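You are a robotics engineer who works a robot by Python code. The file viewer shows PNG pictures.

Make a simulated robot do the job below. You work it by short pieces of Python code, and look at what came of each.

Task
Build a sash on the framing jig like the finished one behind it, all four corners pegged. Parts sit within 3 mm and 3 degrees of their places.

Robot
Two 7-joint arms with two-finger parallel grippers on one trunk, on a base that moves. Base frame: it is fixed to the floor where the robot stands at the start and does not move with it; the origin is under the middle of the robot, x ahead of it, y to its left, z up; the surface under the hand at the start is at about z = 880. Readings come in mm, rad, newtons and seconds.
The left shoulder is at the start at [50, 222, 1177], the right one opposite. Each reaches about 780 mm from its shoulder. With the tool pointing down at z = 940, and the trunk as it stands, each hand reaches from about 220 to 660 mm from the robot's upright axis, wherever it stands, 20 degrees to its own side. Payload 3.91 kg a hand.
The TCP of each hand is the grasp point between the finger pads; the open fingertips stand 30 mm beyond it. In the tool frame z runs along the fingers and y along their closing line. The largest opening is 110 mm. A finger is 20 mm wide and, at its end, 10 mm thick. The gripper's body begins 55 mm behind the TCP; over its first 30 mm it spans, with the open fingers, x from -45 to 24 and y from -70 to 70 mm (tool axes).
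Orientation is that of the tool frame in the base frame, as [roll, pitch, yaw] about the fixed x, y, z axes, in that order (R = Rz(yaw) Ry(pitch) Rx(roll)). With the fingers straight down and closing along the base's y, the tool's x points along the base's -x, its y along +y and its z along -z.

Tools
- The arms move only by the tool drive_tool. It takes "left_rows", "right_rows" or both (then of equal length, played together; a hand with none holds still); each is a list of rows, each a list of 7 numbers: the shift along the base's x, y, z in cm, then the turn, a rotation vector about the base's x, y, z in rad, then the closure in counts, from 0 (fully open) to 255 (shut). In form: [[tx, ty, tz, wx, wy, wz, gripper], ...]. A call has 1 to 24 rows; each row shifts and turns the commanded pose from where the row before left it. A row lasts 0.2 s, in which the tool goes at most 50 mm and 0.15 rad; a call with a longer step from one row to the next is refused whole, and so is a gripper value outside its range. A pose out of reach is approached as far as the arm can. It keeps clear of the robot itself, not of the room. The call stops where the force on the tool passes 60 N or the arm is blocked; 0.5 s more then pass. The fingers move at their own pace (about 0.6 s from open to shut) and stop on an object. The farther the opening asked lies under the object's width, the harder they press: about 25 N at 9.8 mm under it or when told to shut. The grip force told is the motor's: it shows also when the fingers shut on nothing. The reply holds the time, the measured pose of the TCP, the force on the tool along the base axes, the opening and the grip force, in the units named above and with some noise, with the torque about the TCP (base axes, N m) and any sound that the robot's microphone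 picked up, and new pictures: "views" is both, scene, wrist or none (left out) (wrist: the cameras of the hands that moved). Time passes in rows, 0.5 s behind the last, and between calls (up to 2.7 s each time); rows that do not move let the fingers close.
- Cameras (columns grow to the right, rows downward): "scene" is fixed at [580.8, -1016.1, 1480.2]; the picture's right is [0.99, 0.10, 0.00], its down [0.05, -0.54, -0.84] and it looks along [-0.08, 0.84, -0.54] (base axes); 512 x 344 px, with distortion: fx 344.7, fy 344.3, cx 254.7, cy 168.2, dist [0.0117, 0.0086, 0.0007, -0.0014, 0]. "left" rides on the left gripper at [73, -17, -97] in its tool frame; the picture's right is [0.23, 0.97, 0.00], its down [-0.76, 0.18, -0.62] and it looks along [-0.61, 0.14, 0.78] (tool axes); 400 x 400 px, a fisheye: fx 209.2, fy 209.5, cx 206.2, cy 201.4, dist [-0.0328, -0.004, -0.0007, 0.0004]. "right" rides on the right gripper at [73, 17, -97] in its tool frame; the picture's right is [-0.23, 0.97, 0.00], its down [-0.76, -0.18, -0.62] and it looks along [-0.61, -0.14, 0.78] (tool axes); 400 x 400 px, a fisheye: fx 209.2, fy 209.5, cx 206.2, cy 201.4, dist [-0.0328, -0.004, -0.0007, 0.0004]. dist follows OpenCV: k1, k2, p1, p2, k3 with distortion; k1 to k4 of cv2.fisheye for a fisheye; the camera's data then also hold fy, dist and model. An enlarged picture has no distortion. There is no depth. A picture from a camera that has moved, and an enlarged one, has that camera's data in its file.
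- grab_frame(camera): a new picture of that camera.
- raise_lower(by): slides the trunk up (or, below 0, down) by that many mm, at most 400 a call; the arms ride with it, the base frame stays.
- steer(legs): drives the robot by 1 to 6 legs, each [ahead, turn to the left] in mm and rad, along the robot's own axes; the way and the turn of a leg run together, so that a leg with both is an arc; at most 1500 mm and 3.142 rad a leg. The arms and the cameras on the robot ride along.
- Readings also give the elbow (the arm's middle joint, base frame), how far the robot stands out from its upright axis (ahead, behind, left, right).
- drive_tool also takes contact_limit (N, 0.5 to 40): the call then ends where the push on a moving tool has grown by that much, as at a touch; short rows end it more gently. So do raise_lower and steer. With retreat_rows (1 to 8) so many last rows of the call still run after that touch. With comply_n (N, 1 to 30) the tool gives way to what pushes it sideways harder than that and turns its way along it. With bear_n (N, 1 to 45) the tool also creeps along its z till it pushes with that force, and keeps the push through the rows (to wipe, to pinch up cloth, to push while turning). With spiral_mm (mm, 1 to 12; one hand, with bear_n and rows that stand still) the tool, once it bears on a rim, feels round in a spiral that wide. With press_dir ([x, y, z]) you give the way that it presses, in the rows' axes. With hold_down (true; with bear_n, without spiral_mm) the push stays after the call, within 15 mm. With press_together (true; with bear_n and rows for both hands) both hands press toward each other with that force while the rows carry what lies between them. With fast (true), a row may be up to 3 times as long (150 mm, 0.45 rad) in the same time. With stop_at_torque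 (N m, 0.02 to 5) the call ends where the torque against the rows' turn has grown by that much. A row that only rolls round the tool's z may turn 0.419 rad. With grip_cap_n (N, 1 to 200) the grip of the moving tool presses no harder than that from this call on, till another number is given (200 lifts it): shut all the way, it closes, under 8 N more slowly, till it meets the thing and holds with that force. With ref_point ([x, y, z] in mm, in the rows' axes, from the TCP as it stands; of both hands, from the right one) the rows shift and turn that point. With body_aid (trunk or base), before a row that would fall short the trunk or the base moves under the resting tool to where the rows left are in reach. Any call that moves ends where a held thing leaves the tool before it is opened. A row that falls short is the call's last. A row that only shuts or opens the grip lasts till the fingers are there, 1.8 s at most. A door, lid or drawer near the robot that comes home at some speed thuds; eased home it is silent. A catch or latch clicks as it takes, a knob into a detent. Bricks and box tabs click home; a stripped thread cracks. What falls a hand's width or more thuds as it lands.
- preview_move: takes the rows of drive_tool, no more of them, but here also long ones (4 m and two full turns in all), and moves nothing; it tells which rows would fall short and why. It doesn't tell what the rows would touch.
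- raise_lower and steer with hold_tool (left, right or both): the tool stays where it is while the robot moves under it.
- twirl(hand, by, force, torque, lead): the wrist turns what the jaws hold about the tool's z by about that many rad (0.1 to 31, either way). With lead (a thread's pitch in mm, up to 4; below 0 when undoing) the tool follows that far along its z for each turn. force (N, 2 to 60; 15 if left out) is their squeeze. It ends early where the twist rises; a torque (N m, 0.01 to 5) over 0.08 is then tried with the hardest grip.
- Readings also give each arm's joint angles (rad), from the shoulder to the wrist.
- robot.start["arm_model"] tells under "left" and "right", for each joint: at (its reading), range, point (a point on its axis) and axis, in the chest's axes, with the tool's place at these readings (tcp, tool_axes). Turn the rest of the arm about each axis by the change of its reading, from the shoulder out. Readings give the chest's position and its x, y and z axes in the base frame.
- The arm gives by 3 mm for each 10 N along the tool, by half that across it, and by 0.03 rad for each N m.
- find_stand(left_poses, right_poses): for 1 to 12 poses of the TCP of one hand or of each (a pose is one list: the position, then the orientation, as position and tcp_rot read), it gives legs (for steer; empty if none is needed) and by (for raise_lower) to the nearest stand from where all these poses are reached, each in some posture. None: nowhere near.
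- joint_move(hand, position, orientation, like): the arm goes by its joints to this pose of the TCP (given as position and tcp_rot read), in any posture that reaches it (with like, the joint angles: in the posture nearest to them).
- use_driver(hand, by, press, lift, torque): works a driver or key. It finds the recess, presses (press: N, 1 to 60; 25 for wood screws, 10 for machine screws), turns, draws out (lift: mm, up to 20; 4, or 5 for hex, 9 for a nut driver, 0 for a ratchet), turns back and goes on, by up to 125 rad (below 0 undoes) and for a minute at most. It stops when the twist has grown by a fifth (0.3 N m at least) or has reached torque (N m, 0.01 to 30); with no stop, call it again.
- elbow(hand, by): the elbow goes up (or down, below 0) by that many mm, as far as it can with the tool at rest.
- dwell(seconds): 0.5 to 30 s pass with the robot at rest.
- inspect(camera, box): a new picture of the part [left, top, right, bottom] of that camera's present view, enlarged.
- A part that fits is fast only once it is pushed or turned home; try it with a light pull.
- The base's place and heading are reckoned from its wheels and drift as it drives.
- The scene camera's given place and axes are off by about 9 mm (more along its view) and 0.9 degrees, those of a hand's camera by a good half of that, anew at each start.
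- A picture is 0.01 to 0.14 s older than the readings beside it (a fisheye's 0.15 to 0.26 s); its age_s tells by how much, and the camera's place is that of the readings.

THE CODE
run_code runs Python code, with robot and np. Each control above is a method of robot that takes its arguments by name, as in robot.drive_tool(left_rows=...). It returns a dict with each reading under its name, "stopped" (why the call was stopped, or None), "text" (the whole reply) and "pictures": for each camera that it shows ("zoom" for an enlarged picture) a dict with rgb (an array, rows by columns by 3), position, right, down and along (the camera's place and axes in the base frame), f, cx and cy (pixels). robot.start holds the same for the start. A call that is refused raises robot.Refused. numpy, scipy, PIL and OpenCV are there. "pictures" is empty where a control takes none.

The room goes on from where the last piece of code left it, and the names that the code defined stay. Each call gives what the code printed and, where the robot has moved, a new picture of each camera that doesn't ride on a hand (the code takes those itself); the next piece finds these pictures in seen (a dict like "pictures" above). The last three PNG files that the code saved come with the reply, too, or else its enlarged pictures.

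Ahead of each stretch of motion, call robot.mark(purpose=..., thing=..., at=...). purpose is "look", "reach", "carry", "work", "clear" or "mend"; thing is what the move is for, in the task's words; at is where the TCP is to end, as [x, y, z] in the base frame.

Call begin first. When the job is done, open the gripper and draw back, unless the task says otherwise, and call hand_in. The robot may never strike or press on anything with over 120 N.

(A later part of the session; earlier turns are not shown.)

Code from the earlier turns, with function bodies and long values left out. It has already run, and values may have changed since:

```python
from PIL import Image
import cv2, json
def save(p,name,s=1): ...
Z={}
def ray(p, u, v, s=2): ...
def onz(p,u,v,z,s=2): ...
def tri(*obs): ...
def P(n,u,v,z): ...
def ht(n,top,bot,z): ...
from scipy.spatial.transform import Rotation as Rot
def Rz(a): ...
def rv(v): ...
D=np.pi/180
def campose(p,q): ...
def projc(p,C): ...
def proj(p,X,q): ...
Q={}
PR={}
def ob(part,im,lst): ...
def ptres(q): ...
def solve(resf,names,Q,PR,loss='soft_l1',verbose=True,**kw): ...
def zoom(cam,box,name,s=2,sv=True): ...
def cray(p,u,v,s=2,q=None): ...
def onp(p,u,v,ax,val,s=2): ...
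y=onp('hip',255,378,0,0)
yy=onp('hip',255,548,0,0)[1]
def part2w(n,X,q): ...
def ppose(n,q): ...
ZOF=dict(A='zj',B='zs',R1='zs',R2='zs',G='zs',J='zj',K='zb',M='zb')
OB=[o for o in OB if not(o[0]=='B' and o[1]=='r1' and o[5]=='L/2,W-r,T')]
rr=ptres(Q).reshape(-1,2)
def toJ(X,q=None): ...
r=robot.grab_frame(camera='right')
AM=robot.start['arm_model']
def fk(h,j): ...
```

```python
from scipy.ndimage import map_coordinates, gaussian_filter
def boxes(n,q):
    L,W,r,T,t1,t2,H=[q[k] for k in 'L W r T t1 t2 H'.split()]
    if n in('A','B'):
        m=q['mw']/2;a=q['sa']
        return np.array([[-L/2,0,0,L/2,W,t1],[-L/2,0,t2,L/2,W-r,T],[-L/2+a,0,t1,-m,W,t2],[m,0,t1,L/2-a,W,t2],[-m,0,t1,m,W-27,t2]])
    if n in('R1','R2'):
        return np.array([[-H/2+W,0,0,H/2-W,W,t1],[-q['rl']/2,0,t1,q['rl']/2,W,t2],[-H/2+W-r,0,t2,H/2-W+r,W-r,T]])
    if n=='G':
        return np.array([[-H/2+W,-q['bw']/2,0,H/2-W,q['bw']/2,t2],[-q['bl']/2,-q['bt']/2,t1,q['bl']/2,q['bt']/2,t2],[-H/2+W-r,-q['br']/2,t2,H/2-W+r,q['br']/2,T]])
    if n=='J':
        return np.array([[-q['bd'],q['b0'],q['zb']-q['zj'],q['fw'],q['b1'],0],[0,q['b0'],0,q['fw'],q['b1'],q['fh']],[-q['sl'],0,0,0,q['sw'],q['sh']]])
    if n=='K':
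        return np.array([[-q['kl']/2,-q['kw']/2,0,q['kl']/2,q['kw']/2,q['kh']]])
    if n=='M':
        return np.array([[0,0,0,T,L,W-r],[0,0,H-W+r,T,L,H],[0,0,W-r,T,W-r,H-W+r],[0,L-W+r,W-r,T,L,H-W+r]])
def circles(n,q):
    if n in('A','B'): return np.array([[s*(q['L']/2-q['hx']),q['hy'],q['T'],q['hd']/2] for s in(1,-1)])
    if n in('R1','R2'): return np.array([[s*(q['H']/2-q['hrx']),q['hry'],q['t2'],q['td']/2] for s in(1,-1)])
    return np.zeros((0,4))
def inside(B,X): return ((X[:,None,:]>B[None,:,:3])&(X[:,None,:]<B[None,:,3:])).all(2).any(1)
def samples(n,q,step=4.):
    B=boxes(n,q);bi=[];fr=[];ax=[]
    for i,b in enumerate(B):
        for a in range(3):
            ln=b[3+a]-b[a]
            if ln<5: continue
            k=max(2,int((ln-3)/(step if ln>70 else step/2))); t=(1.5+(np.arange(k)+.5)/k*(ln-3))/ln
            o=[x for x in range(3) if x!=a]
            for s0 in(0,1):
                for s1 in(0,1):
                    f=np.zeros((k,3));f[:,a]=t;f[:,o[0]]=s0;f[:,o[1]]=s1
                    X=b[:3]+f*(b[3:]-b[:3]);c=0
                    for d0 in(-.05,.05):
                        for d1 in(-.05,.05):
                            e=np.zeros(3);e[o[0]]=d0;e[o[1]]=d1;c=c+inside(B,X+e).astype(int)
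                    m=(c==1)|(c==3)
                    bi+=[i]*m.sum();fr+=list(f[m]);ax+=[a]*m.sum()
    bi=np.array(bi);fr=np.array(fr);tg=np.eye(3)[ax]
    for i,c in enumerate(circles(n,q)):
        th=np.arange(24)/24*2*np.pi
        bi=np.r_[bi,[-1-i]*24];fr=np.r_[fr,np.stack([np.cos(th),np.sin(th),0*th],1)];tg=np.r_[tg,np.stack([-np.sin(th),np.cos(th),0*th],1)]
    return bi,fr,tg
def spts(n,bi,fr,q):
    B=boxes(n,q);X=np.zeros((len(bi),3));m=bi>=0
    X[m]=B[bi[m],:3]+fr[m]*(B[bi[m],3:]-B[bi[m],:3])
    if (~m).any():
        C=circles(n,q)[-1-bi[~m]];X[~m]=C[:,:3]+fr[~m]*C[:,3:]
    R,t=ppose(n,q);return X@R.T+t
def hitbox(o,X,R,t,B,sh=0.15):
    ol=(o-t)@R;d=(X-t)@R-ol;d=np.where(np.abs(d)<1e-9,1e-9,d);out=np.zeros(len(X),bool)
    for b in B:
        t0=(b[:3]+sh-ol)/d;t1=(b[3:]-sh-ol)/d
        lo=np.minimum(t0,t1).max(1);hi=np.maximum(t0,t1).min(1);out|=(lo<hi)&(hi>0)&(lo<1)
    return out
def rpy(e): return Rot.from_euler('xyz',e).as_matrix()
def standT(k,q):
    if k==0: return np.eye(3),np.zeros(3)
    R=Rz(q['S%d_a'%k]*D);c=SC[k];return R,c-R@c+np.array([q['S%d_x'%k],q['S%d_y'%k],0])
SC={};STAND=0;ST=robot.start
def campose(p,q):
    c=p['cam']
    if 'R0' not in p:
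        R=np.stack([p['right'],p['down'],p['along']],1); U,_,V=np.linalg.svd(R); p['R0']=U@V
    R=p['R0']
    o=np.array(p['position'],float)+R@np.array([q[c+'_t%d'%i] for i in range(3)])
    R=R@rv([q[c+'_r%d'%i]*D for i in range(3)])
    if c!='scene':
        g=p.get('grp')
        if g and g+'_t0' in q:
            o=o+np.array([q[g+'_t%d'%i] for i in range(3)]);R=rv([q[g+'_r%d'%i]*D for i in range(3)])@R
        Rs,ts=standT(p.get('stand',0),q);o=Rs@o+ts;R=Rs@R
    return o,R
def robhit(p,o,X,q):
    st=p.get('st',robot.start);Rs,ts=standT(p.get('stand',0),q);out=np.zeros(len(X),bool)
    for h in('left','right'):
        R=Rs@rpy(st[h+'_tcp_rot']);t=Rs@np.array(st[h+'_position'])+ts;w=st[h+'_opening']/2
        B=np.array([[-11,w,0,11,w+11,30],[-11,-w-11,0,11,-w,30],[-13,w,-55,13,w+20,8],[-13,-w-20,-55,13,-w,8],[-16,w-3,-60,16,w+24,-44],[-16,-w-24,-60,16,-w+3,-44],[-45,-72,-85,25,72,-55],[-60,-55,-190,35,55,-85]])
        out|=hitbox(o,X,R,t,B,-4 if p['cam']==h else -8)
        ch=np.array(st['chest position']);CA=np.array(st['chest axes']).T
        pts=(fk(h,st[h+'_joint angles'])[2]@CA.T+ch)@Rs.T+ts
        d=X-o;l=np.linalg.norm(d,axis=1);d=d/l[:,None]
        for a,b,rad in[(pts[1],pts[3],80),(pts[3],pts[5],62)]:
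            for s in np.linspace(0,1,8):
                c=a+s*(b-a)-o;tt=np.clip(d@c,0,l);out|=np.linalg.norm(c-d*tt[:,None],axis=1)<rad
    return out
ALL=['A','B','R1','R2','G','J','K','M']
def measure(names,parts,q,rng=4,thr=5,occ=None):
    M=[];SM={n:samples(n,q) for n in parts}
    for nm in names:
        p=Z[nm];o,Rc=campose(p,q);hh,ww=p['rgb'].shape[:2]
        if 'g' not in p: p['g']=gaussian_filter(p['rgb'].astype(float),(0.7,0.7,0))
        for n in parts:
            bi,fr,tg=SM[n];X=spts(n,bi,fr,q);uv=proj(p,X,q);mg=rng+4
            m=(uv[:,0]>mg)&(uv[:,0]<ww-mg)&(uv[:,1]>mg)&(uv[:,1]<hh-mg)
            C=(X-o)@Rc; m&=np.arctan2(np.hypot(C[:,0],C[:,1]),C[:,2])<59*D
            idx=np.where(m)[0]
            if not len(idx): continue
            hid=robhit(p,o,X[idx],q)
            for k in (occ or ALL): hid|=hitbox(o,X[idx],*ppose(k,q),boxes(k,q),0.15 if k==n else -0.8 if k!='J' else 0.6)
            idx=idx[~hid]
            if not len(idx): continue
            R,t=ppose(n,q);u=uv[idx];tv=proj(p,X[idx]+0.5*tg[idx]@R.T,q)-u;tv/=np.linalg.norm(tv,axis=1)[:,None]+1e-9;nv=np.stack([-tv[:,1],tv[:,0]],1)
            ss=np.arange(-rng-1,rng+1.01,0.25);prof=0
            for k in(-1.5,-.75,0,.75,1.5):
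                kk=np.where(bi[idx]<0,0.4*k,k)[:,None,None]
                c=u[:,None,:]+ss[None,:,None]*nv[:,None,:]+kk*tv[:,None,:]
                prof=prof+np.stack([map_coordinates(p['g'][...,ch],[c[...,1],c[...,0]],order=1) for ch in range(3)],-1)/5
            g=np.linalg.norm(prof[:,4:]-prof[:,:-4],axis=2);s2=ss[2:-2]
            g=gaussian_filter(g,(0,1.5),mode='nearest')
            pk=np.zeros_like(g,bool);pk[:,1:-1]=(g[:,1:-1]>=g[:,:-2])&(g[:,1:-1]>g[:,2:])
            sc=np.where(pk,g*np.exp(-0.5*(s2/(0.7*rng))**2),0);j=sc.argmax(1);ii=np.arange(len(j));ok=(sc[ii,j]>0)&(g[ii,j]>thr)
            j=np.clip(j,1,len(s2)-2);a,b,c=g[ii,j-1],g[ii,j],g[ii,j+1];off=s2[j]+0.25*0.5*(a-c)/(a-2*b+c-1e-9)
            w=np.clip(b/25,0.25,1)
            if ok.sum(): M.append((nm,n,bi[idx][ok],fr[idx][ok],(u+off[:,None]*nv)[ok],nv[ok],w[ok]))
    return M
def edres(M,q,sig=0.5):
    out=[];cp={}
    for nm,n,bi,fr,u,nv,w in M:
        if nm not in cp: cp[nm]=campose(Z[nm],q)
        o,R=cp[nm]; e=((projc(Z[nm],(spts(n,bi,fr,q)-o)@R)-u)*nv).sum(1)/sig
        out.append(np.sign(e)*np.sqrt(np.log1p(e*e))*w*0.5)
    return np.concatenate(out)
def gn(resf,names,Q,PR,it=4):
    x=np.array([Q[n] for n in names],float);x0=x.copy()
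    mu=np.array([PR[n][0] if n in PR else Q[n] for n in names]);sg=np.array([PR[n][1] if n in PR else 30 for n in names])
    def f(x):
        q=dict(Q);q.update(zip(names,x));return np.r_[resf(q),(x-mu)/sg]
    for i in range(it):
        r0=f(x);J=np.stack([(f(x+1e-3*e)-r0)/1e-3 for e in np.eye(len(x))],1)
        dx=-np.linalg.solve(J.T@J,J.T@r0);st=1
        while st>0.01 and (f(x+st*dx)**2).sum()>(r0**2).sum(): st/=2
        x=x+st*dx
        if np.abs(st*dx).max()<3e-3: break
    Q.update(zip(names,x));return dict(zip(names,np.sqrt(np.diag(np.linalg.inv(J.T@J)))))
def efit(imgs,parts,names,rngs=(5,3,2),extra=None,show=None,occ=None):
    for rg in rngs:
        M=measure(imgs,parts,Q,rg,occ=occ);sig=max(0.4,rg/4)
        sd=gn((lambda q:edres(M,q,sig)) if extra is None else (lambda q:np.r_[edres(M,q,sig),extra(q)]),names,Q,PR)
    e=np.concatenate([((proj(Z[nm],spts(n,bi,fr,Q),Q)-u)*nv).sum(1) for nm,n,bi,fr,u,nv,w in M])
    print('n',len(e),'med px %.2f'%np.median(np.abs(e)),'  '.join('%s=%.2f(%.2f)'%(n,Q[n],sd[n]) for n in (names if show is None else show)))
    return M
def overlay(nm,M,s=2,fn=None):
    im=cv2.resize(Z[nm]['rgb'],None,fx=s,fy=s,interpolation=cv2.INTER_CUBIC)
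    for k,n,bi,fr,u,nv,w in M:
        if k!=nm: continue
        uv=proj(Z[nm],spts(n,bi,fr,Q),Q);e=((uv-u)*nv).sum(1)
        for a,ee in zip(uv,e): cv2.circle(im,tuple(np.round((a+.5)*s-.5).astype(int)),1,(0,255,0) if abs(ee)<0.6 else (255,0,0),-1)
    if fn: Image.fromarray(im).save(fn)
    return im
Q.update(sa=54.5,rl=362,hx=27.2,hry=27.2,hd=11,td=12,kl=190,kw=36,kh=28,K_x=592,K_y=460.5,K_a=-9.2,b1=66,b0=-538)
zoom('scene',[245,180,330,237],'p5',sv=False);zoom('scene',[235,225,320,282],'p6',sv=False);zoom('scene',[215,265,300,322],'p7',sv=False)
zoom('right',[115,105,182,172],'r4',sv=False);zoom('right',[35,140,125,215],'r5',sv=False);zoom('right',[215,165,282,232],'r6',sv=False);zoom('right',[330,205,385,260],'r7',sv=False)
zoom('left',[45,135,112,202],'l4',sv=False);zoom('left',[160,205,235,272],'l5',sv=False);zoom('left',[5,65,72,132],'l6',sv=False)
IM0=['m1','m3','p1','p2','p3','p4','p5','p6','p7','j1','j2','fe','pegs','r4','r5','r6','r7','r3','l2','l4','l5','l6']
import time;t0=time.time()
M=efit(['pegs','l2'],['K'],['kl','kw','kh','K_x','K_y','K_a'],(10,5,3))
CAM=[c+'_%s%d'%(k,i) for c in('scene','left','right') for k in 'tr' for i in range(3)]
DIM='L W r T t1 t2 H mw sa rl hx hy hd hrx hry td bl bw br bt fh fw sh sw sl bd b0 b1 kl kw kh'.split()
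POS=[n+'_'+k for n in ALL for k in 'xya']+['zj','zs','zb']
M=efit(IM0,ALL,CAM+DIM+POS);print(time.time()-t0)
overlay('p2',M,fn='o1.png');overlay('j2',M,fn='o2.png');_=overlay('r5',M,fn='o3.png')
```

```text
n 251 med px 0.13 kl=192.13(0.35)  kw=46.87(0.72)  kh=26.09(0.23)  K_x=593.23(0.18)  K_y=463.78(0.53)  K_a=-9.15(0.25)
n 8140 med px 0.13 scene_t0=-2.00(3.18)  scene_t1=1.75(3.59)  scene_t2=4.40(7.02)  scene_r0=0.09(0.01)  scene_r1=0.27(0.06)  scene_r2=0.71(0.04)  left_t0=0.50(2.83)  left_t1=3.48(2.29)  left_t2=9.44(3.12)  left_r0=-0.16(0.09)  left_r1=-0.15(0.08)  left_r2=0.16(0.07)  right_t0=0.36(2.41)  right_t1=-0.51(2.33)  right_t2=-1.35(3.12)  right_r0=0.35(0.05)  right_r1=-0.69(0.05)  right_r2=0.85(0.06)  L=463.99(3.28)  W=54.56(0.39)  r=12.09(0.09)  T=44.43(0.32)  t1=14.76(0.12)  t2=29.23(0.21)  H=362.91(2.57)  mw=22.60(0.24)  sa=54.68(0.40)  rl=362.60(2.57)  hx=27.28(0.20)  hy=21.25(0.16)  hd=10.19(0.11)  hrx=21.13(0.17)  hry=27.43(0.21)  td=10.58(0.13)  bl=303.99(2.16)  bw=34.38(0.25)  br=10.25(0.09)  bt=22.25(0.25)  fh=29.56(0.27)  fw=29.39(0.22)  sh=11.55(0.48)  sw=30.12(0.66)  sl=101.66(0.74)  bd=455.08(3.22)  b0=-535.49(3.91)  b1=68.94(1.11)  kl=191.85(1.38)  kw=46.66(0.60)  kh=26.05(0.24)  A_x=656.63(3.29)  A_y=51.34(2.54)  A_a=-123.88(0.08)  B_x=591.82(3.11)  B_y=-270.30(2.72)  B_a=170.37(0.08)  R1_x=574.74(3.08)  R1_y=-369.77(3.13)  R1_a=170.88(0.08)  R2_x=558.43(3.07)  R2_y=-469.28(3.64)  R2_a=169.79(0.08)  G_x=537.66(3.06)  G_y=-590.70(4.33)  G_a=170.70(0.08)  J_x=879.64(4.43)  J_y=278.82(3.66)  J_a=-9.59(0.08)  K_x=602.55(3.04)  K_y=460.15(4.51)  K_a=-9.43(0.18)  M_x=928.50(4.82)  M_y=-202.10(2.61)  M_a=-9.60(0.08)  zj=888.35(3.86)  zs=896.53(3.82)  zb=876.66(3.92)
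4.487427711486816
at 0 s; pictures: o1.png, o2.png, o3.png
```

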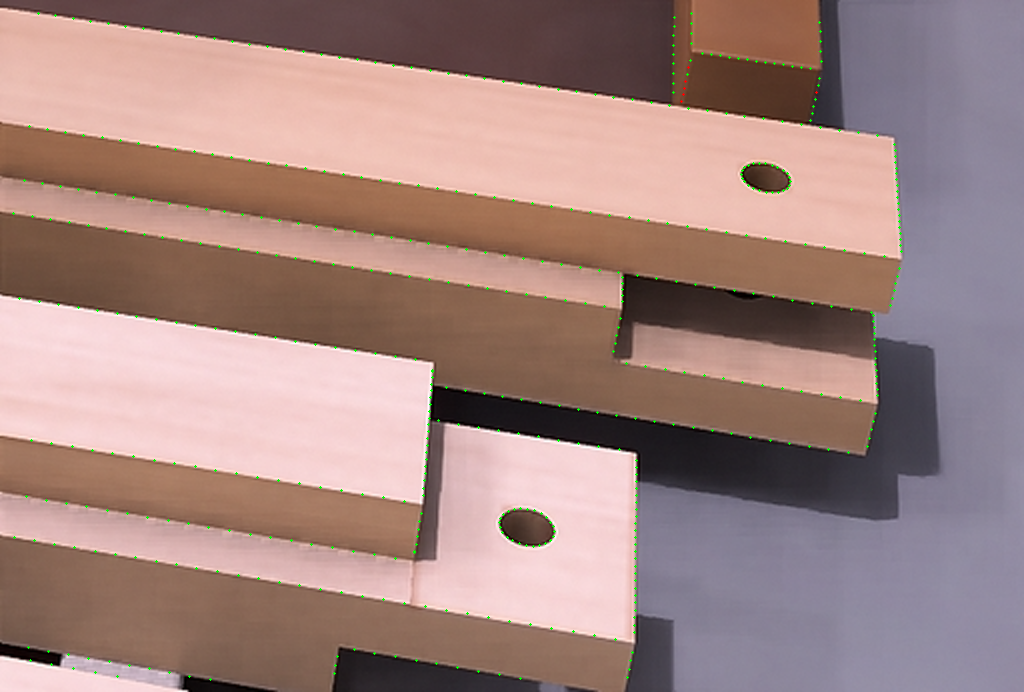

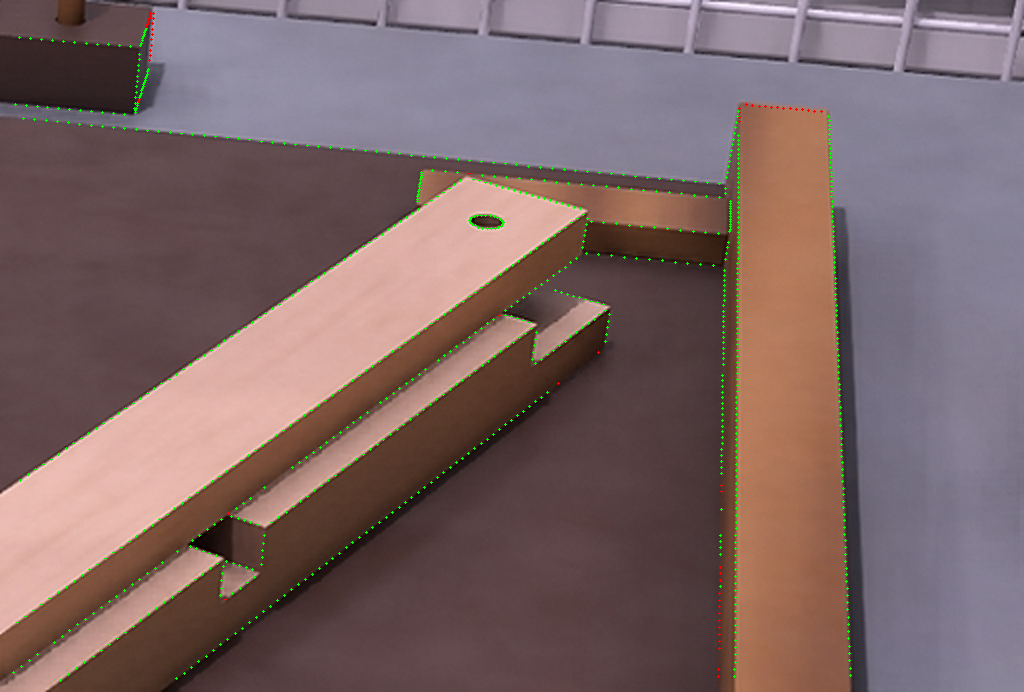

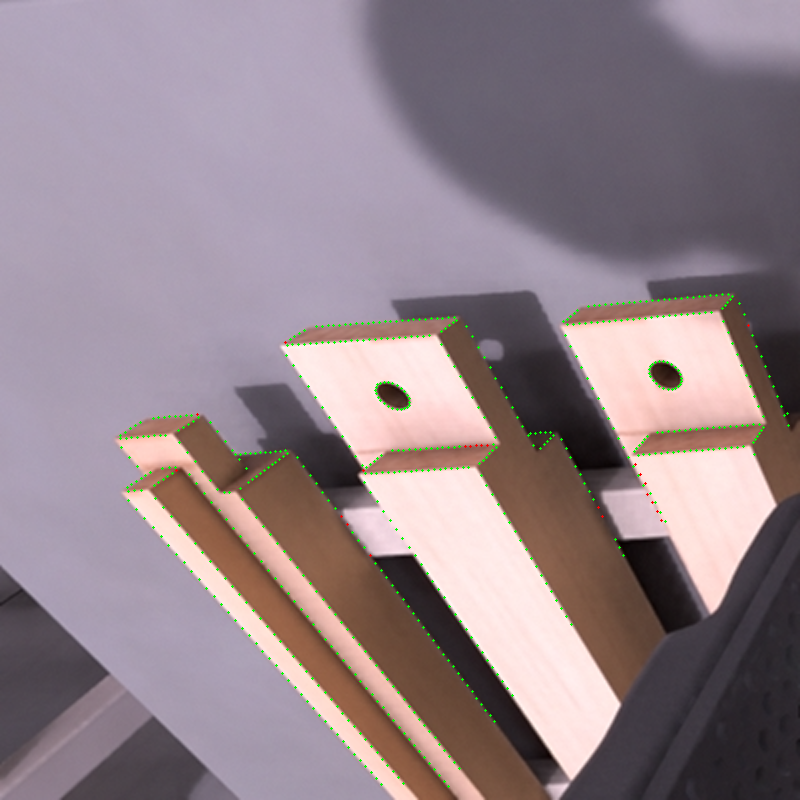

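```python
R0=np.diag([-1.,1,-1])
def Ry(a): c,s=np.cos(a),np.sin(a); return np.array([[c,0,s],[0,1,0],[-s,0,c]])
def Rx(a): c,s=np.cos(a),np.sin(a); return np.array([[1,0,0],[0,c,-s],[0,s,c]])
def ik_all(h,p,R,n=72):
    # chest frame; returns joint sets over the elbow's swivel
    sg=1 if h=='left' else -1; S=np.array([50,222.2*sg,0]); w=p-190*R[:,2]-S; d=np.linalg.norm(w)
    l1=np.hypot(297.7,20);l2=np.hypot(288,20)
    if d>=l1+l2: return [],d
    e=np.arccos((d*d-l1*l1-l2*l2)/(2*l1*l2));j4=e+np.arctan2(20,297.7)+np.arctan2(20,288)
    w0=np.array([20,0,-297.7])+Ry(-j4)@[-20,0,-288];u=w/d;u0=w0/d
    ax=np.cross(u0,u);Ra=rv(ax/np.linalg.norm(ax)*np.arccos(u0@u));out=[]
    for s in np.arange(n)/n*2*np.pi:
        Rs=rv(u*s)@Ra;a,b,c=Rot.from_matrix(Rs).as_euler('YXZ')
        Rw=(Rs@Ry(-j4)).T@R@R0;x,y,z=Rot.from_matrix(Rw).as_euler('ZYZ')
        for xx,yy,zz in[(x,y,z),((x+2*np.pi)%(2*np.pi)-np.pi,-y,(z+2*np.pi)%(2*np.pi)-np.pi)]:
            j=np.array([-a,b*sg,c*sg,j4,xx*sg,-yy,zz*sg]);rg=np.array(AM[h]['range'])
            m=np.minimum(j-rg[:,0],rg[:,1]-j)
            el=S+Rs@[20,0,-297.7]
            if j[5]>0 and el[2]>-130: out.append((m.min(),j,el))
    return sorted(out,key=lambda t:-t[0]),d
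def chk(h,stand,a,b,z,psi,tilt=0,zc=1177):
    th=stand[2]*D;p=Rz(-th)@np.array([a-stand[0],b-stand[1],z+889-zc]);R=Rz(-th)@Ry(-tilt*D)@Rz(psi*D)@R0
    o,d=ik_all(h,p,R);return (round(o[0][0],2),round(d),np.round(o[0][1],1).tolist(),np.round(o[0][2]).tolist()) if o else (None,round(d))
print(toJ([1,2,0]),Q['J_a'])
for n in ['A','B','R1','R2','G','K']: print(n,toJ(part2w(n,[0,27 if n not in 'GK' else 0,0],Q)),Q[n+'_a']-Q['J_a'])
TG=[('A pick',-157,-273,62,65.7),('A pick2',-157,-273,62,-114.3),('A place',-21,-232,62,-90),('R1 pick',-192,-719,38,180),('R2 pick',-192,-819,38,180),('G pick',-192,-916,38,180),('L rail',-181,-27,38,180),('L rail pre',-240,-27,100,180),('R rail',-181,-437,38,0),('B pick',-192,-618,38,180),('B pre',-400,-232,38,-90)]
for stand in[(-665,-295,28),(-645,-285,20),(-630,-270,15),(-615,-250,10)]:
    print(stand,'clear',-473-stand[0]-max(70*np.cos(stand[2]*D)+248*np.sin(stand[2]*D),82))
    for t in TG: print('  ',t[0],chk('right',stand,*t[1:]))
```

```text
[-820.3 -419.3 -888.4] -9.585895256223477
A [-157.4 -272.6    0. ] -114.29491940005246
B [-192.4 -616.4    8.2] 179.95589427106518
R1 [-192.4 -717.3    8.2] 180.4674517530086
R2 [-192.4 -818.1    8.2] 179.38028774991253
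G [-192.4 -914.3    8.2] 180.28754512292917
K [-303.4  132.7  -11.7] 0.15799851082665306
(-665, -295, 28) clear 13.764720928974185
   A pick (np.float64(0.1), 410, [1.6, 0.8, -1.7, 1.7, -1.6, 1.5, -2.9], [264.0, -430.0, -1.0])
   A pick2 (np.float64(0.62), 410, [1.7, 0.8, -1.8, 1.7, -1.5, 1.4, 0.2], [266.0, -427.0, 17.0])
   A place (np.float64(0.62), 550, [1.6, 0.4, -1.9, 0.9, -1.3, 1.4, -0.7], [327.0, -333.0, 11.0])
   R1 pick (np.float64(0.72), 415, [1.7, 0.4, 1.8, 1.7, 1.5, 1.2, -1.5], [321.0, -343.0, 32.0])
   R2 pick (np.float64(0.73), 482, [1.7, 0.7, 1.8, 1.4, 1.4, 1.3, -1.5], [266.0, -426.0, 27.0])
   G pick (np.float64(0.67), 557, [1.7, 1.1, 1.9, 0.8, 1.3, 1.3, -1.3], [175.0, -493.0, 4.0])
   L rail (np.float64(0.35), 557, [1.5, -0.0, -1.6, 0.8, -1.7, 1.5, 1.3], [344.0, -188.0, -35.0])
   L rail pre (np.float64(0.42), 520, [1.6, 0.0, -1.6, 1.1, -1.5, 1.5, 1.6], [348.0, -208.0, 8.0])
   R rail (np.float64(0.48), 342, [1.7, 1.4, -1.9, 2.0, -1.6, 1.4, -2.0], [127.0, -510.0, 4.0])
   B pick (np.float64(0.5), 363, [1.9, 0.1, 2.0, 1.9, 1.4, 1.0, -1.4], [330.0, -270.0, 92.0])
   B pre (np.float64(0.19), 270, [2.2, 0.2, -2.3, 2.3, -1.5, 0.7, 0.8], [302.0, -256.0, 156.0])
(-645, -285, 20) clear 21.40052100022058
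   A pick (np.float64(0.09), 420, [1.6, 0.7, -1.7, 1.7, -1.6, 1.4, -2.9], [297.0, -389.0, 3.0])
   A pick2 (np.float64(0.64), 420, [1.7, 0.6, -1.8, 1.7, -1.5, 1.4, 0.2], [298.0, -386.0, 21.0])
   A place (np.float64(0.62), 559, [1.6, 0.2, -1.9, 0.8, -1.3, 1.4, -0.7], [343.0, -276.0, 14.0])
   R1 pick (np.float64(0.61), 414, [1.8, 0.2, 1.9, 1.7, 1.4, 1.2, -1.5], [333.0, -302.0, 50.0])
   R2 pick (np.float64(0.72), 479, [1.7, 0.5, 1.8, 1.4, 1.4, 1.3, -1.5], [300.0, -385.0, 18.0])
   G pick (np.float64(0.67), 553, [1.6, 0.9, 1.9, 0.8, 1.3, 1.3, -1.3], [221.0, -467.0, 5.0])
   L rail (np.float64(0.15), 568, [1.4, -0.2, -1.6, 0.7, -1.7, 1.5, 1.3], [331.0, -130.0, -37.0])
   L rail pre (np.float64(0.24), 531, [1.6, -0.2, -1.6, 1.0, -1.5, 1.6, 1.5], [341.0, -155.0, 5.0])
   R rail (np.float64(0.51), 349, [1.7, 1.2, -1.9, 2.0, -1.6, 1.3, -2.0], [178.0, -492.0, 9.0])
   B pick (np.float64(0.42), 364, [-0.6, 1.3, 0.6, 1.9, -1.8, 1.6, 0.6], [27.0, -514.0, -60.0])
   B pre (np.float64(0.23), 280, [2.2, -0.0, -2.3, 2.3, -1.4, 0.6, 0.7], [291.0, -198.0, 174.0])
(-630, -270, 15) clear 25.19806897434006
   A pick (np.float64(0.08), 419, [1.6, 0.6, -1.7, 1.7, -1.6, 1.5, -2.9], [308.0, -371.0, -3.0])
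   A pick2 (np.float64(0.68), 419, [1.7, 0.6, -1.9, 1.7, -1.5, 1.3, 0.2], [310.0, -365.0, 32.0])
   A place (np.float64(0.58), 559, [1.6, 0.2, -1.8, 0.8, -1.4, 1.4, -0.7], [346.0, -257.0, 1.0])
   R1 pick (np.float64(0.56), 418, [1.9, 0.2, 2.0, 1.7, 1.3, 1.1, -1.5], [331.0, -292.0, 72.0])
   R2 pick (np.float64(0.7), 484, [1.7, 0.5, 1.9, 1.3, 1.4, 1.3, -1.5], [309.0, -369.0, 25.0])
   G pick (np.float64(0.66), 558, [1.6, 0.8, 1.9, 0.8, 1.3, 1.3, -1.3], [236.0, -455.0, -1.0])
   L rail (np.float64(0.09), 565, [1.4, -0.3, -1.6, 0.7, -1.7, 1.5, 1.3], [325.0, -112.0, -34.0])
   L rail pre (np.float64(0.17), 528, [1.6, -0.2, -1.6, 1.0, -1.6, 1.6, 1.5], [335.0, -135.0, -0.0])
   R rail (np.float64(0.51), 350, [1.8, 1.1, -2.0, 2.0, -1.6, 1.3, -2.0], [201.0, -479.0, 23.0])
   B pick (np.float64(0.54), 368, [-0.5, 1.5, 0.4, 1.9, -1.7, 1.5, 0.6], [55.0, -519.0, -28.0])
   B pre (np.float64(0.22), 277, [2.3, -0.2, -2.3, 2.3, -1.3, 0.5, 0.7], [267.0, -156.0, 193.0])
(-615, -250, 10) clear 29.9987092277467
   A pick (np.float64(0.05), 416, [1.6, 0.5, -1.8, 1.7, -1.5, 1.4, -2.9], [317.0, -356.0, 10.0])
   A pick2 (np.float64(0.66), 416, [1.7, 0.5, -1.8, 1.7, -1.5, 1.3, 0.2], [317.0, -352.0, 27.0])
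   A place (np.float64(0.53), 556, [1.6, 0.1, -1.8, 0.8, -1.4, 1.4, -0.8], [348.0, -242.0, -2.0])
   R1 pick (np.float64(0.53), 428, [1.9, 0.1, 2.0, 1.6, 1.3, 1.1, -1.5], [333.0, -280.0, 75.0])
   R2 pick (np.float64(0.71), 495, [1.6, 0.4, 1.8, 1.3, 1.4, 1.3, -1.5], [317.0, -355.0, 14.0])
   G pick (np.float64(0.6), 569, [1.5, 0.8, 1.9, 0.6, 1.4, 1.4, -1.3], [241.0, -451.0, -12.0])
   L rail (np.float64(0.06), 558, [1.4, -0.3, -1.6, 0.8, -1.7, 1.5, 1.3], [322.0, -105.0, -38.0])
   L rail pre (np.float64(0.13), 520, [1.6, -0.3, -1.5, 1.1, -1.6, 1.6, 1.5], [332.0, -124.0, -4.0])
   R rail (np.float64(0.52), 352, [1.7, 1.0, -2.0, 2.0, -1.6, 1.3, -2.0], [214.0, -471.0, 18.0])
   B pick (np.float64(0.59), 375, [0.8, 1.5, -1.0, 1.9, -1.7, 1.4, 0.5], [80.0, -519.0, -13.0])
   B pre (np.float64(0.18), 268, [2.3, -0.2, -2.3, 2.3, -1.3, 0.5, 0.7], [266.0, -149.0, 193.0])
at 0 s; pictures: none, as the robot has not moved
```

```python
def lg(R): return Rot.from_matrix(R).as_rotvec()
def emu(h,stand,seq):
    th=stand[2]*D;p=np.array(robot.start[h+'_position']);psi0=stand[2];t0=0;rows=[]
    Rp=R0
    for a,b,z,psi,*tl in seq:
        tl=tl[0] if tl else 0
        pn=Rz(-th)@np.array([a-stand[0],b-stand[1],z+889]);k=1 if abs(psi-psi0)<170 else 2
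        for i in range(1,k+1):
            R=Rz(-th)@Ry(-(t0+(tl-t0)*i/k)*D)@Rz((psi0+(psi-psi0)*i/k)*D)@R0
            rows.append([*((pn-p)/10/k),*lg(R@Rp.T),80]);Rp=R
        p=pn;psi0=psi;t0=tl
    r=robot.preview_move(**{h+'_rows':[[float(x) for x in r] for r in rows]});print(len(rows),r['text'])
st=(-648,-288,21)
emu('right',st,[(-157,-273,140,-114),(-157,-273,62,-114),(-157,-273,120,-114),(-120,-250,120,-270),(-21,-232,120,-270),(-21,-232,62,-270),(-21,-232,150,-270),(-192,-717,150,-180),(-192,-717,46,-180),(-192,-717,120,-180),(-240,-27,120,-180),(-240,-27,38,-180),(-178,-27,38,-180),(-181,-27,130,-180),(-192,-914,130,-180),(-192,-914,46,-180)])
emu('right',st,[(-192,-914,130,-180),(-220,-232,130,-180),(-220,-232,38,-180),(-178,-232,38,-180),(-178,-232,130,-180),(-192,-818,130,-180),(-192,-818,46,-180),(-192,-818,130,-180),(-240,-437,130,0),(-240,-437,38,0),(-178,-437,38,0),(-178,-437,130,0),(-192,-616,130,-180),(-192,-616,46,-180),(-192,-616,130,-180),(-400,-232,130,-90),(-400,-232,38,-90),(-330,-232,38,-90)])
emu('right',st,[(-157,-273,140,66),(-157,-273,62,66),(-157,-273,120,66),(-120,-250,120,-90),(-21,-232,120,-90),(-21,-232,62,-90),(-21,-232,150,-90),(-192,-717,150,-180),(-192,-717,46,-180)])
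```

```text
16 every row is in reach
21 every row is in reach
9 every row is in reach
at 0 s; pictures: scene
```

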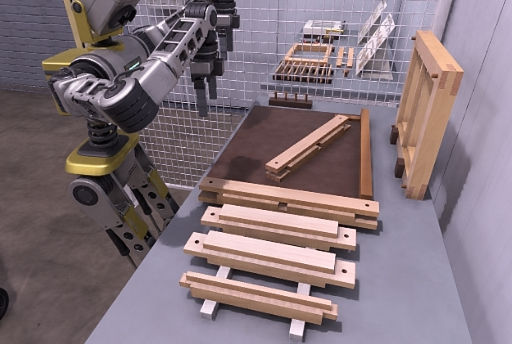

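```python
print([toJ(onp(*a,2,Q['zb'])) for a in [('r3',20,709),('r3',780,637),('l3',20,545),('l3',540,787),('knee',400,690)]])
print('hip',onp('hip',255,548,0,0))
def rep(r,h='right'):
    global ST; ST={k:v for k,v in r.items() if k!='pictures'}
    print('t',r['time_s'],'stop:',r['stopped'],'| pos',r[h+'_position'],r[h+'_tcp_rot'],'F',r[h+'_ft_force'],'M',r[h+'_moment'],'open',r[h+'_opening'],'gf',r[h+'_finger_force'])
    return r
tgt=part2w('J',[-652,-288,0],Q)[:2]-np.array([1,2.]); hd=(21+Q['J_a'])*D
ch=np.arctan2(tgt[1],tgt[0]); a1=2*ch-hd; turn=hd-a1; ln=np.linalg.norm(tgt)*(turn/2)/np.sin(turn/2)
print(tgt,a1,turn,ln)
robot.mark(purpose='reach',thing='stile on the framing jig',at=[float(x) for x in np.r_[tgt,0]+Rz(hd)@np.array(robot.start['right_position'])])
r=robot.steer(legs=[[0,float(a1)],[float(ln),float(turn)]]);rep(r);print(r['text'])
```

```text
[array([-475.9, -643.6,  -11.7]), array([-475. , -246.6,  -11.7]), array([-476.2, -488. ,  -11.7]), array([-475.9, -208.4,  -11.7]), array([-472.8, -940.2,  -11.7])]
hip [   0.  -240.7  860.6]
[187.8 101.4] 0.7911565499245483 -0.5919428409781442 216.57313835927138
t 4.2 stop: None | pos [591.4, 37.4, 1151.2] [-3.141, 0.0, -2.916] F [0.9, 0.1, -0.9] M [0.0, -0.02, 0.03] open 110.1 gf 0.0
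time_s: 4.2
left_position: [516.7, 351.3, 1200.4]
left_tcp_rot: [3.141, 0.001, -2.915]
left_ft_force: [0.2, 0.8, -0.2]
left_moment: [-0.02, -0.01, 0.04]
left_opening: 109.9
left_finger_force: 0.1
left_joint angles: [2.084, 0.749, -1.471, 1.838, -1.07, 1.885, -1.951]
left_elbow: [347.2, 567.3, 1291.9]
right_position: [591.4, 37.4, 1151.2]
right_tcp_rot: [-3.141, 0.0, -2.916]
right_ft_force: [0.9, 0.1, -0.9]
right_moment: [0.0, -0.02, 0.03]
right_opening: 110.1
right_finger_force: 0.0
right_joint angles: [1.731, 0.726, -1.189, 1.93, -1.265, 1.976, -1.848]
right_elbow: [563.0, -223.8, 1222.2]
trunk travel left (down, up): [-419.0, 63.0]
robot x, y, heading: [194.5, 111.3, 0.226]
stands out: [416.0, 293.0, 473.0, 473.0]
chest position: [195.3, 109.6, 1178.0]
chest axes: [[0.9748, 0.223, 0.0005], [-0.223, 0.9748, 0.0], [-0.0005, -0.0001, 1.0]]
at 4 s; pictures: scene
```

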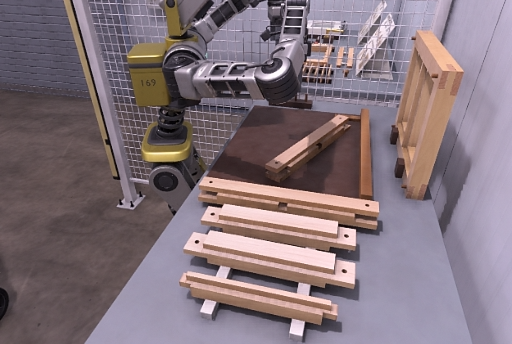

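```python
STAND=1;SC[1]=np.array([195,110,0.]);Q.update(S1_x=0,S1_y=0,S1_a=0);PR.update(S1_x=(0,10),S1_y=(0,10),S1_a=(0,2))
NG=[0]
def newgrp(st=0.5,sr=0.06):
    NG[0]+=1;g='g%d'%NG[0]
    for i in range(3):
        Q[g+'_t%d'%i]=0;PR[g+'_t%d'%i]=(0,st);Q[g+'_r%d'%i]=0;PR[g+'_r%d'%i]=(0,sr)
    return g
def gp(*gs): return [g+'_%s%d'%(k,i) for g in gs for k in 'tr' for i in range(3)]
def zoom(cam,box,name,s=2,sv=True,grp=None):
    r=robot.inspect(camera=cam,box=[int(round(b)) for b in box]); z=r['pictures']['zoom']; z.update(cam=cam,stand=STAND,st=ST,grp=grp); Z[name]=z
    if sv: save(z,name+'.png',s)
    return z
def full(cam,name,sv=True,grp=None):
    z=robot.grab_frame(camera=cam)['pictures'][cam]; z.update(cam=cam,stand=STAND,st=ST,grp=grp); Z[name]=z
    if sv: save(z,name+'.png',2)
    return z
gl0,gr0,gl1,gr1=[newgrp() for i in range(4)]
for k,p in Z.items():
    if p['cam']=='left':p['grp']=gl0
    if p['cam']=='right':p['grp']=gr0
full('left','L1',grp=gl1);full('right','R1',grp=gr1)
M=efit(['L1','R1'],['A','J','K','B','R1'],['S1_x','S1_y','S1_a'],(8,4,2))
overlay('L1',M,fn='L1.png');_=overlay('R1',M,fn='R1.png')
```

```text
n 2016 med px 0.31 S1_x=5.50(0.12)  S1_y=-4.88(0.22)  S1_a=-0.85(0.03)
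at 4 s; pictures: L1.png, R1.png
```

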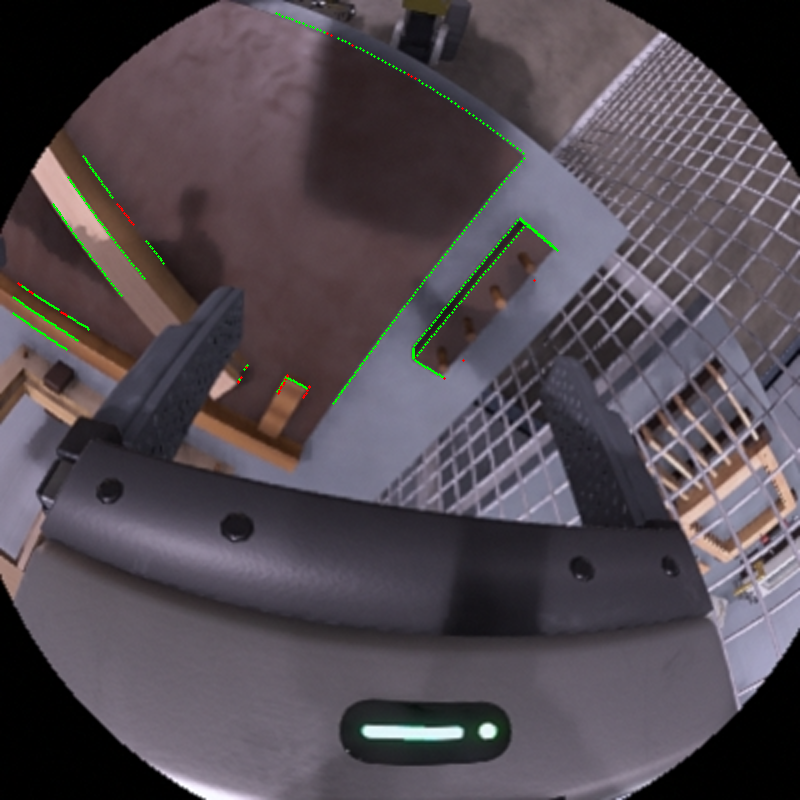

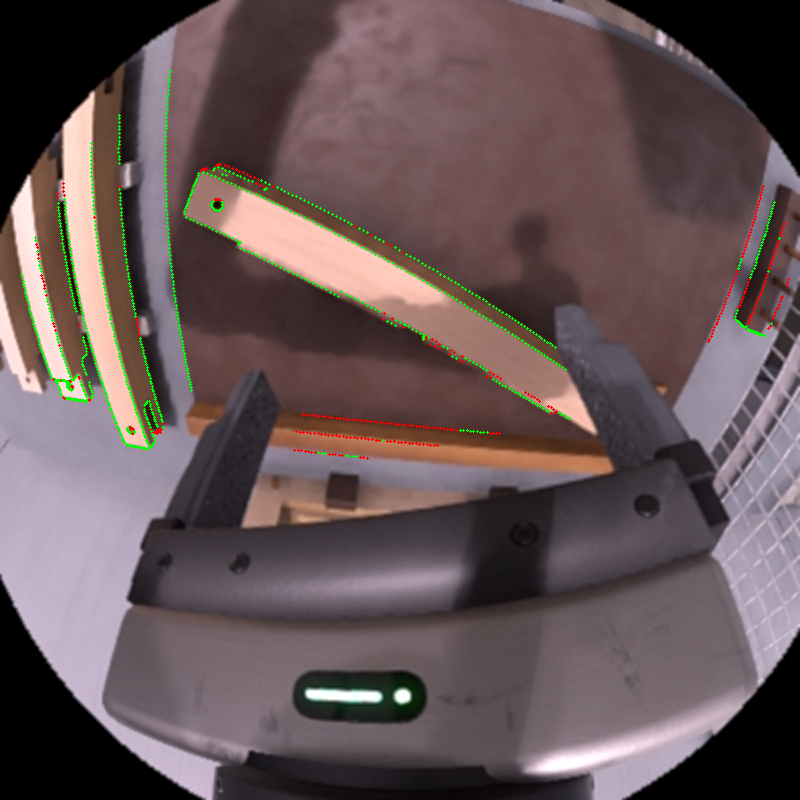

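```python
NS=[0]
def shots(cam,pts,grp=None,half=None,q=None):
    q=q or Q
    NS[0]+=1;base='%s%d_'%(cam[0],NS[0]);f=full(cam,base+'f',sv=False,grp=grp);out=[];done=[]
    hw,hh=(43,29) if cam=='scene' else (half or 36,half or 36)
    H_,W_=f['rgb'].shape[:2];o,R=campose(f,q)
    for i,X in enumerate(pts):
        u,v=proj(f,X,q)[0]
        if not(-10<u<W_+10 and -10<v<H_+10): continue
        if cam!='scene' and (np.hypot(u-206,v-201)>215 or v>275): continue
        u=np.clip(u,hw,W_-hw);v=np.clip(v,hh,H_-hh)
        if any(abs(u-a)<hw and abs(v-b)<hh for a,b in done): continue
        done.append((u,v));zoom(cam,[u-hw,v-hh,u+hw,v+hh],base+str(i),sv=False,grp=grp);out.append(base+str(i))
    return out
def ends(n,k=3):
    l={'A':205,'B':205,'R1':150,'R2':150,'G':130}[n]
    return [part2w(n,[x,0 if n=='G' else 27,25],Q) for x in np.linspace(-l,l,k)]
def J(a,b,z=0): return part2w('J',[a,b,z],Q)
pts=ends('A')+ends('B')+ends('R1')+[J(-50,20),J(0,-230),J(0,-520),J(-455,65),J(-360,130),J(-250,130)]
IM1=shots('left',pts,gl1)+shots('right',pts,gr1);print(IM1)
for c in('left','right'):
    for i in range(3): PR[c+'_t%d'%i]=(0,3.5 if i<2 else 5.5);PR[c+'_r%d'%i]=(0,0.5)
S1=['S1_x','S1_y','S1_a']
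M=efit(IM1,ALL,S1+CAM[6:],(10,5))
M=efit(IM0+IM1,ALL,S1+CAM+DIM+POS+gp(gl0,gr0,gl1,gr1),(6,3,2))
zoom('right',[95,170,160,235],'fr1',grp=gr1);zoom('right',[260,140,325,205],'fr2',grp=gr1)
def tool2w(h,X,st=None,stand=None,q=None):
    st=st or ST;Rs,ts=standT(STAND if stand is None else stand,q or Q)
    return (np.array(X,float)@rpy(st[h+'_tcp_rot']).T+st[h+'_position'])@Rs.T+ts
for nm,sg in(('fr1',-1),('fr2',1)):
    print((proj(Z[nm],tool2w('right',[[10,55*sg,30],[-10,55*sg,30]]),Q)+.5)*2-.5)
```

```text
['l1_0', 'l1_1', 'l1_9', 'l1_10', 'l1_12', 'l1_13', 'l1_14', 'r2_0', 'r2_1', 'r2_2', 'r2_3', 'r2_4', 'r2_10', 'r2_13', 'r2_14']
n 2619 med px 0.19 S1_x=6.54(2.74)  S1_y=0.15(2.95)  S1_a=-1.47(0.33)  left_t0=-0.05(2.48)  left_t1=0.44(2.24)  left_t2=7.68(1.79)  left_r0=0.03(0.11)  left_r1=0.19(0.22)  left_r2=-0.30(0.26)  right_t0=-0.91(2.47)  right_t1=-0.67(2.22)  right_t2=-3.12(1.76)  right_r0=0.34(0.05)  right_r1=-0.34(0.20)  right_r2=0.36(0.26)
n 10590 med px 0.15 S1_x=7.54(1.58)  S1_y=-5.85(1.55)  S1_a=-0.92(0.06)  scene_t0=-9.96(3.16)  scene_t1=4.39(3.60)  scene_t2=-2.04(6.88)  scene_r0=0.11(0.01)  scene_r1=0.76(0.06)  scene_r2=1.02(0.04)  left_t0=1.61(2.77)  left_t1=5.93(2.27)  left_t2=11.26(3.22)  left_r0=-0.16(0.08)  left_r1=-0.53(0.08)  left_r2=0.62(0.08)  right_t0=1.25(2.40)  right_t1=0.03(2.31)  right_t2=-1.94(3.22)  right_r0=0.36(0.05)  right_r1=-1.04(0.07)  right_r2=1.27(0.08)  L=466.75(3.17)  W=54.89(0.37)  r=12.16(0.09)  T=44.73(0.31)  t1=14.89(0.12)  t2=29.43(0.20)  H=364.92(2.48)  mw=22.71(0.23)  sa=54.99(0.38)  rl=364.74(2.48)  hx=27.44(0.19)  hy=21.37(0.16)  hd=10.23(0.10)  hrx=21.18(0.16)  hry=27.54(0.20)  td=10.57(0.12)  bl=305.79(2.09)  bw=34.57(0.25)  br=10.32(0.09)  bt=22.35(0.25)  fh=29.68(0.24)  fw=29.59(0.21)  sh=12.61(0.34)  sw=29.20(0.78)  sl=102.35(0.72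)  bd=457.69(3.11)  b0=-537.31(3.71)  b1=71.43(0.81)  kl=192.90(1.32)  kw=40.46(0.29)  kh=26.20(0.21)  A_x=660.73(3.27)  A_y=49.49(2.50)  A_a=-124.46(0.07)  B_x=592.28(3.09)  B_y=-273.41(2.73)  B_a=169.79(0.08)  R1_x=574.05(3.06)  R1_y=-373.32(3.13)  R1_a=170.31(0.08)  R2_x=556.64(3.05)  R2_y=-473.30(3.61)  R2_a=169.22(0.08)  G_x=534.51(3.04)  G_y=-595.24(4.28)  G_a=170.12(0.08)  J_x=887.15(4.35)  J_y=274.62(3.46)  J_a=-10.17(0.07)  K_x=609.67(3.03)  K_y=457.19(4.29)  K_a=-10.08(0.09)  M_x=931.21(4.70)  M_y=-209.05(2.63)  M_a=-10.19(0.07)  zj=886.33(3.86)  zs=894.44(3.83)  zb=875.09(3.91)  g1_t0=0.22(0.46)  g1_t1=0.27(0.46)  g1_t2=0.21(0.42)  g1_r0=0.03(0.05)  g1_r1=-0.03(0.05)  g1_r2=0.03(0.05)  g2_t0=-0.10(0.46)  g2_t1=-0.16(0.46)  g2_t2=-0.53(0.37)  g2_r0=0.02(0.04)  g2_r1=0.02(0.05)  g2_r2=-0.04(0.05)  g3_t0=-0.02(0.46)  g3_t1=-0.22(0.46)  g3_t2=-0.20(0.42)  g3_r0=-0.04(0.05)  g3_r1=0.02(0.05)  g3_r2=-0.04(0.05)  g4_t0=0.04(0.46)  g4_t1=0.20(0.46)  g4_t2=0.55(0.37)  g4_r0=-0.01(0.04)  g4_r1=-0.02(0.05)  g4_r2=0.02(0.05)
[[512.5 151. ]
 [634.8 365.5]]
[[238.4 152. ]
 [245.2 401.7]]
at 4 s; pictures: fr1.png, fr2.png
```

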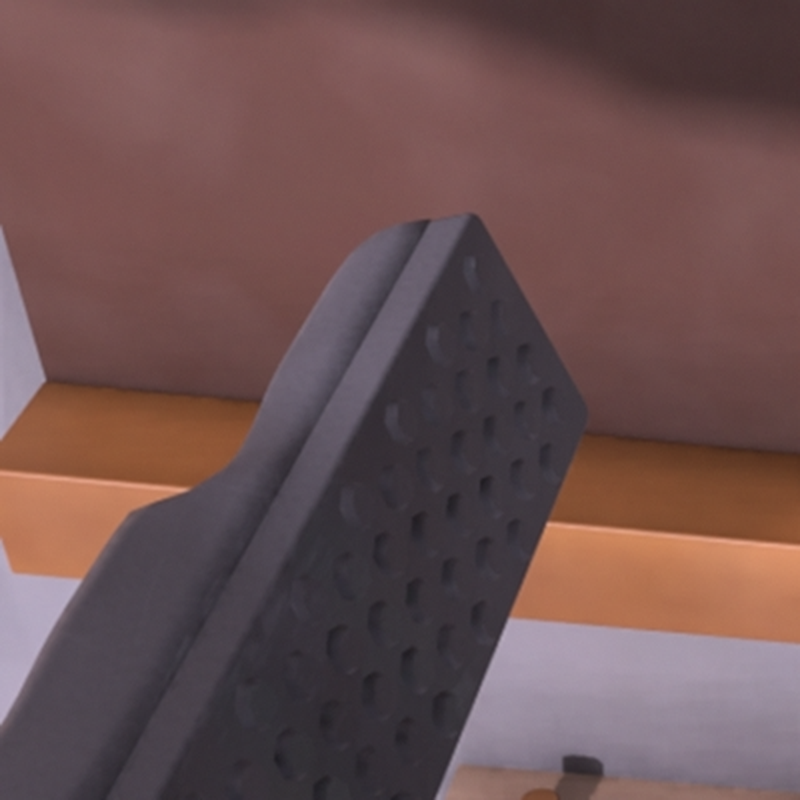

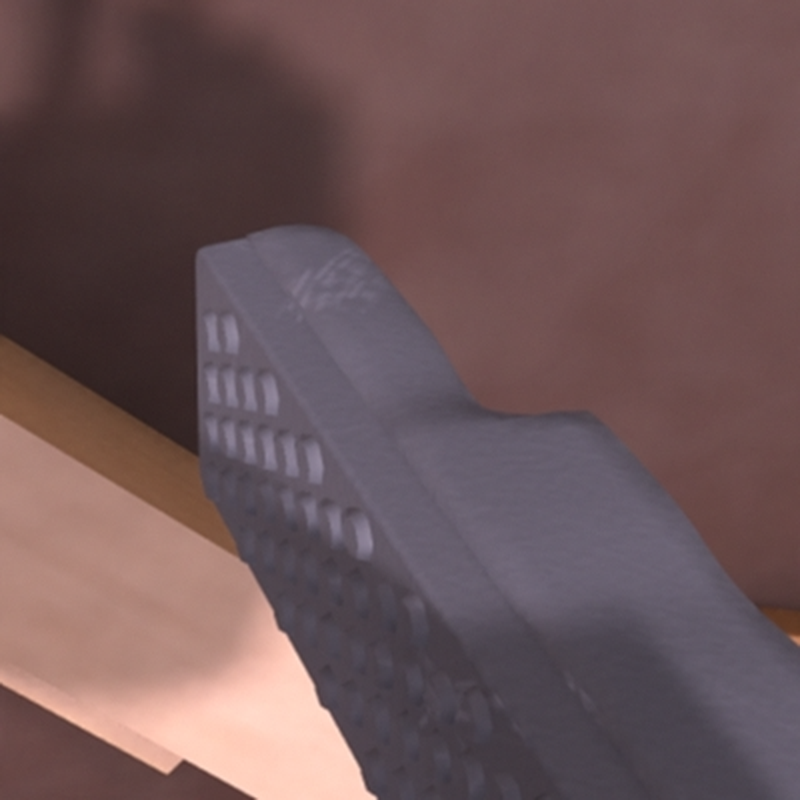

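```python
def edraw(M,q):
    out=[];cp={}
    for nm,n,bi,fr,u,nv,w in M:
        if nm not in cp: cp[nm]=campose(Z[nm],q)
        o,R=cp[nm]; out.append(((projc(Z[nm],(spts(n,bi,fr,q)-o)@R)-u)*nv).sum(1))
    return np.concatenate(out) if out else np.zeros(0)
def gn(resf,names,Q,PR,it=4,wf=None,ref=None):
    x=np.array([Q[n] for n in names],float)
    mu=np.array([PR[n][0] if n in PR else (ref or Q)[n] for n in names]);sg=np.array([PR[n][1] if n in PR else 100 for n in names])
    def f(x):
        q=dict(Q);q.update(zip(names,x));return np.r_[resf(q),(x-mu)/sg]
    for i in range(it):
        r0=f(x);Jm=np.stack([(f(x+1e-6*e)-r0)/1e-6 for e in np.eye(len(x))],1);dx=np.zeros(len(x))
        for k in range(12 if wf else 1):
            w=wf(r0+Jm@dx) if wf else np.ones(len(r0));Jw=Jm*w[:,None];A=Jw.T@Jw
            dx=-np.linalg.solve(A,Jw.T@(r0*w))
        x=x+dx
        if np.abs(dx).max()<2e-2: break
    Q.update(zip(names,x));return dict(zip(names,np.sqrt(np.diag(np.linalg.inv(A)))))
def mfit(M,names,sig=0.4,extra=None,it=3,ref=None):
    w0=np.concatenate([m[6] for m in M]);n=len(w0)
    def wf(r):
        w=np.ones(len(r));w[:n]=0.5*w0/sig/np.sqrt(1+(r[:n]/sig)**2);return w
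    return gn((lambda q:edraw(M,q)) if extra is None else (lambda q:np.r_[edraw(M,q),extra(q)]),names,Q,PR,it,wf,ref)
def efit(imgs,parts,names,rngs=(5,3,2),extra=None,show=None,occ=None,old=[]):
    ref=dict(Q)
    for rg in rngs:
        M=measure(imgs,parts,Q,rg,occ=occ);sd=mfit(M+old,names,max(0.35,rg/5),extra,ref=ref)
    e=edraw(M,Q)
    print('n',len(e),'med px %.2f'%np.median(np.abs(e)),'  '.join('%s=%.2f(%.2f)'%(n,Q[n],sd[n]) for n in (names if show is None else show)))
    return M
zoom('left',[88,128,153,193],'fl1',grp=gl1);zoom('left',[252,165,317,230],'fl2',grp=gl1)
FT=[('fr1',[10,-55,30],474,210),('fr1',[-10,-55,30],590,412),('fr2',[10,55,30],197,250),('fr2',[-10,55,30],201,480)]
MT={'left':([73,-17,-97],[[0.23,0.97,0],[-0.76,0.18,-0.62],[-0.61,0.14,0.78]]),'right':([73,17,-97],[[-0.23,0.97,0],[-0.76,-0.18,-0.62],[-0.61,-0.14,0.78]])}
for h,nms in(('left',['L0','L1']),('right',['R0','R1'])):
    for nm in nms:
        p=Z[nm];st=p.get('st',robot.start);R=rpy(st[h+'_tcp_rot']);campose(p,Q)
        print(h,(p['position']-st[h+'_position'])@R,np.round((R.T@p['R0']).T,4).tolist())
M=efit(IM0+IM1,ALL,S1+CAM+DIM+POS+gp(gl0,gr0,gl1,gr1),(3,2),show=S1+CAM+['L','W','T','H','J_x','J_y','J_a','zj'])
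for nm,sg in(('fr1',-1),('fr2',1),('fl1',-1),('fl2',1)):
    print((proj(Z[nm],tool2w(Z[nm]['cam'],[[10,55*sg,30],[-10,55*sg,30]]),Q)+.5)*2-.5)
```

```text
left [ 73.2 -17.1 -97.1] [[0.2254, 0.9743, 0.0025], [-0.7619, 0.1778, -0.6228], [-0.6072, 0.1385, 0.7824]]
left [ 72.9 -15.7 -98.9] [[0.2269, 0.9739, -0.0005], [-0.7619, 0.1771, -0.623], [-0.6067, 0.1417, 0.7822]]
right [ 74.2  16.8 -99.2] [[-0.2281, 0.9736, -0.0], [-0.7611, -0.1783, -0.6236], [-0.6072, -0.1422, 0.7817]]
right [ 72.9  16.6 -97.5] [[-0.2284, 0.9736, -0.0014], [-0.7617, -0.1796, -0.6225], [-0.6063, -0.1411, 0.7826]]
n 10936 med px 0.12 S1_x=2.45(1.91)  S1_y=-1.88(1.83)  S1_a=-0.85(0.06)  scene_t0=4.14(4.73)  scene_t1=-0.89(3.99)  scene_t2=3.01(7.77)  scene_r0=0.06(0.01)  scene_r1=-0.23(0.20)  scene_r2=0.39(0.13)  left_t0=0.51(2.91)  left_t1=0.45(2.52)  left_t2=4.54(3.51)  left_r0=-0.05(0.06)  left_r1=0.14(0.16)  left_r2=-0.29(0.19)  right_t0=-1.96(2.53)  right_t1=-0.85(2.38)  right_t2=-5.22(3.37)  right_r0=0.33(0.05)  right_r1=-0.34(0.15)  right_r2=0.38(0.19)  L=464.28(3.61)  W=54.63(0.42)  T=44.44(0.35)  H=363.32(2.82)  J_x=872.38(5.45)  J_y=282.63(4.19)  J_a=-8.99(0.24)  zj=890.54(4.22)
[[551.6 156.1]
 [664.4 367.6]]
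[[250.5 192.9]
 [250.9 433.7]]
[[510.1 248.8]
 [515.  506.2]]
[[320.3 153.1]
 [195.9 382.1]]
at 4 s; pictures: fl1.png, fl2.png
```

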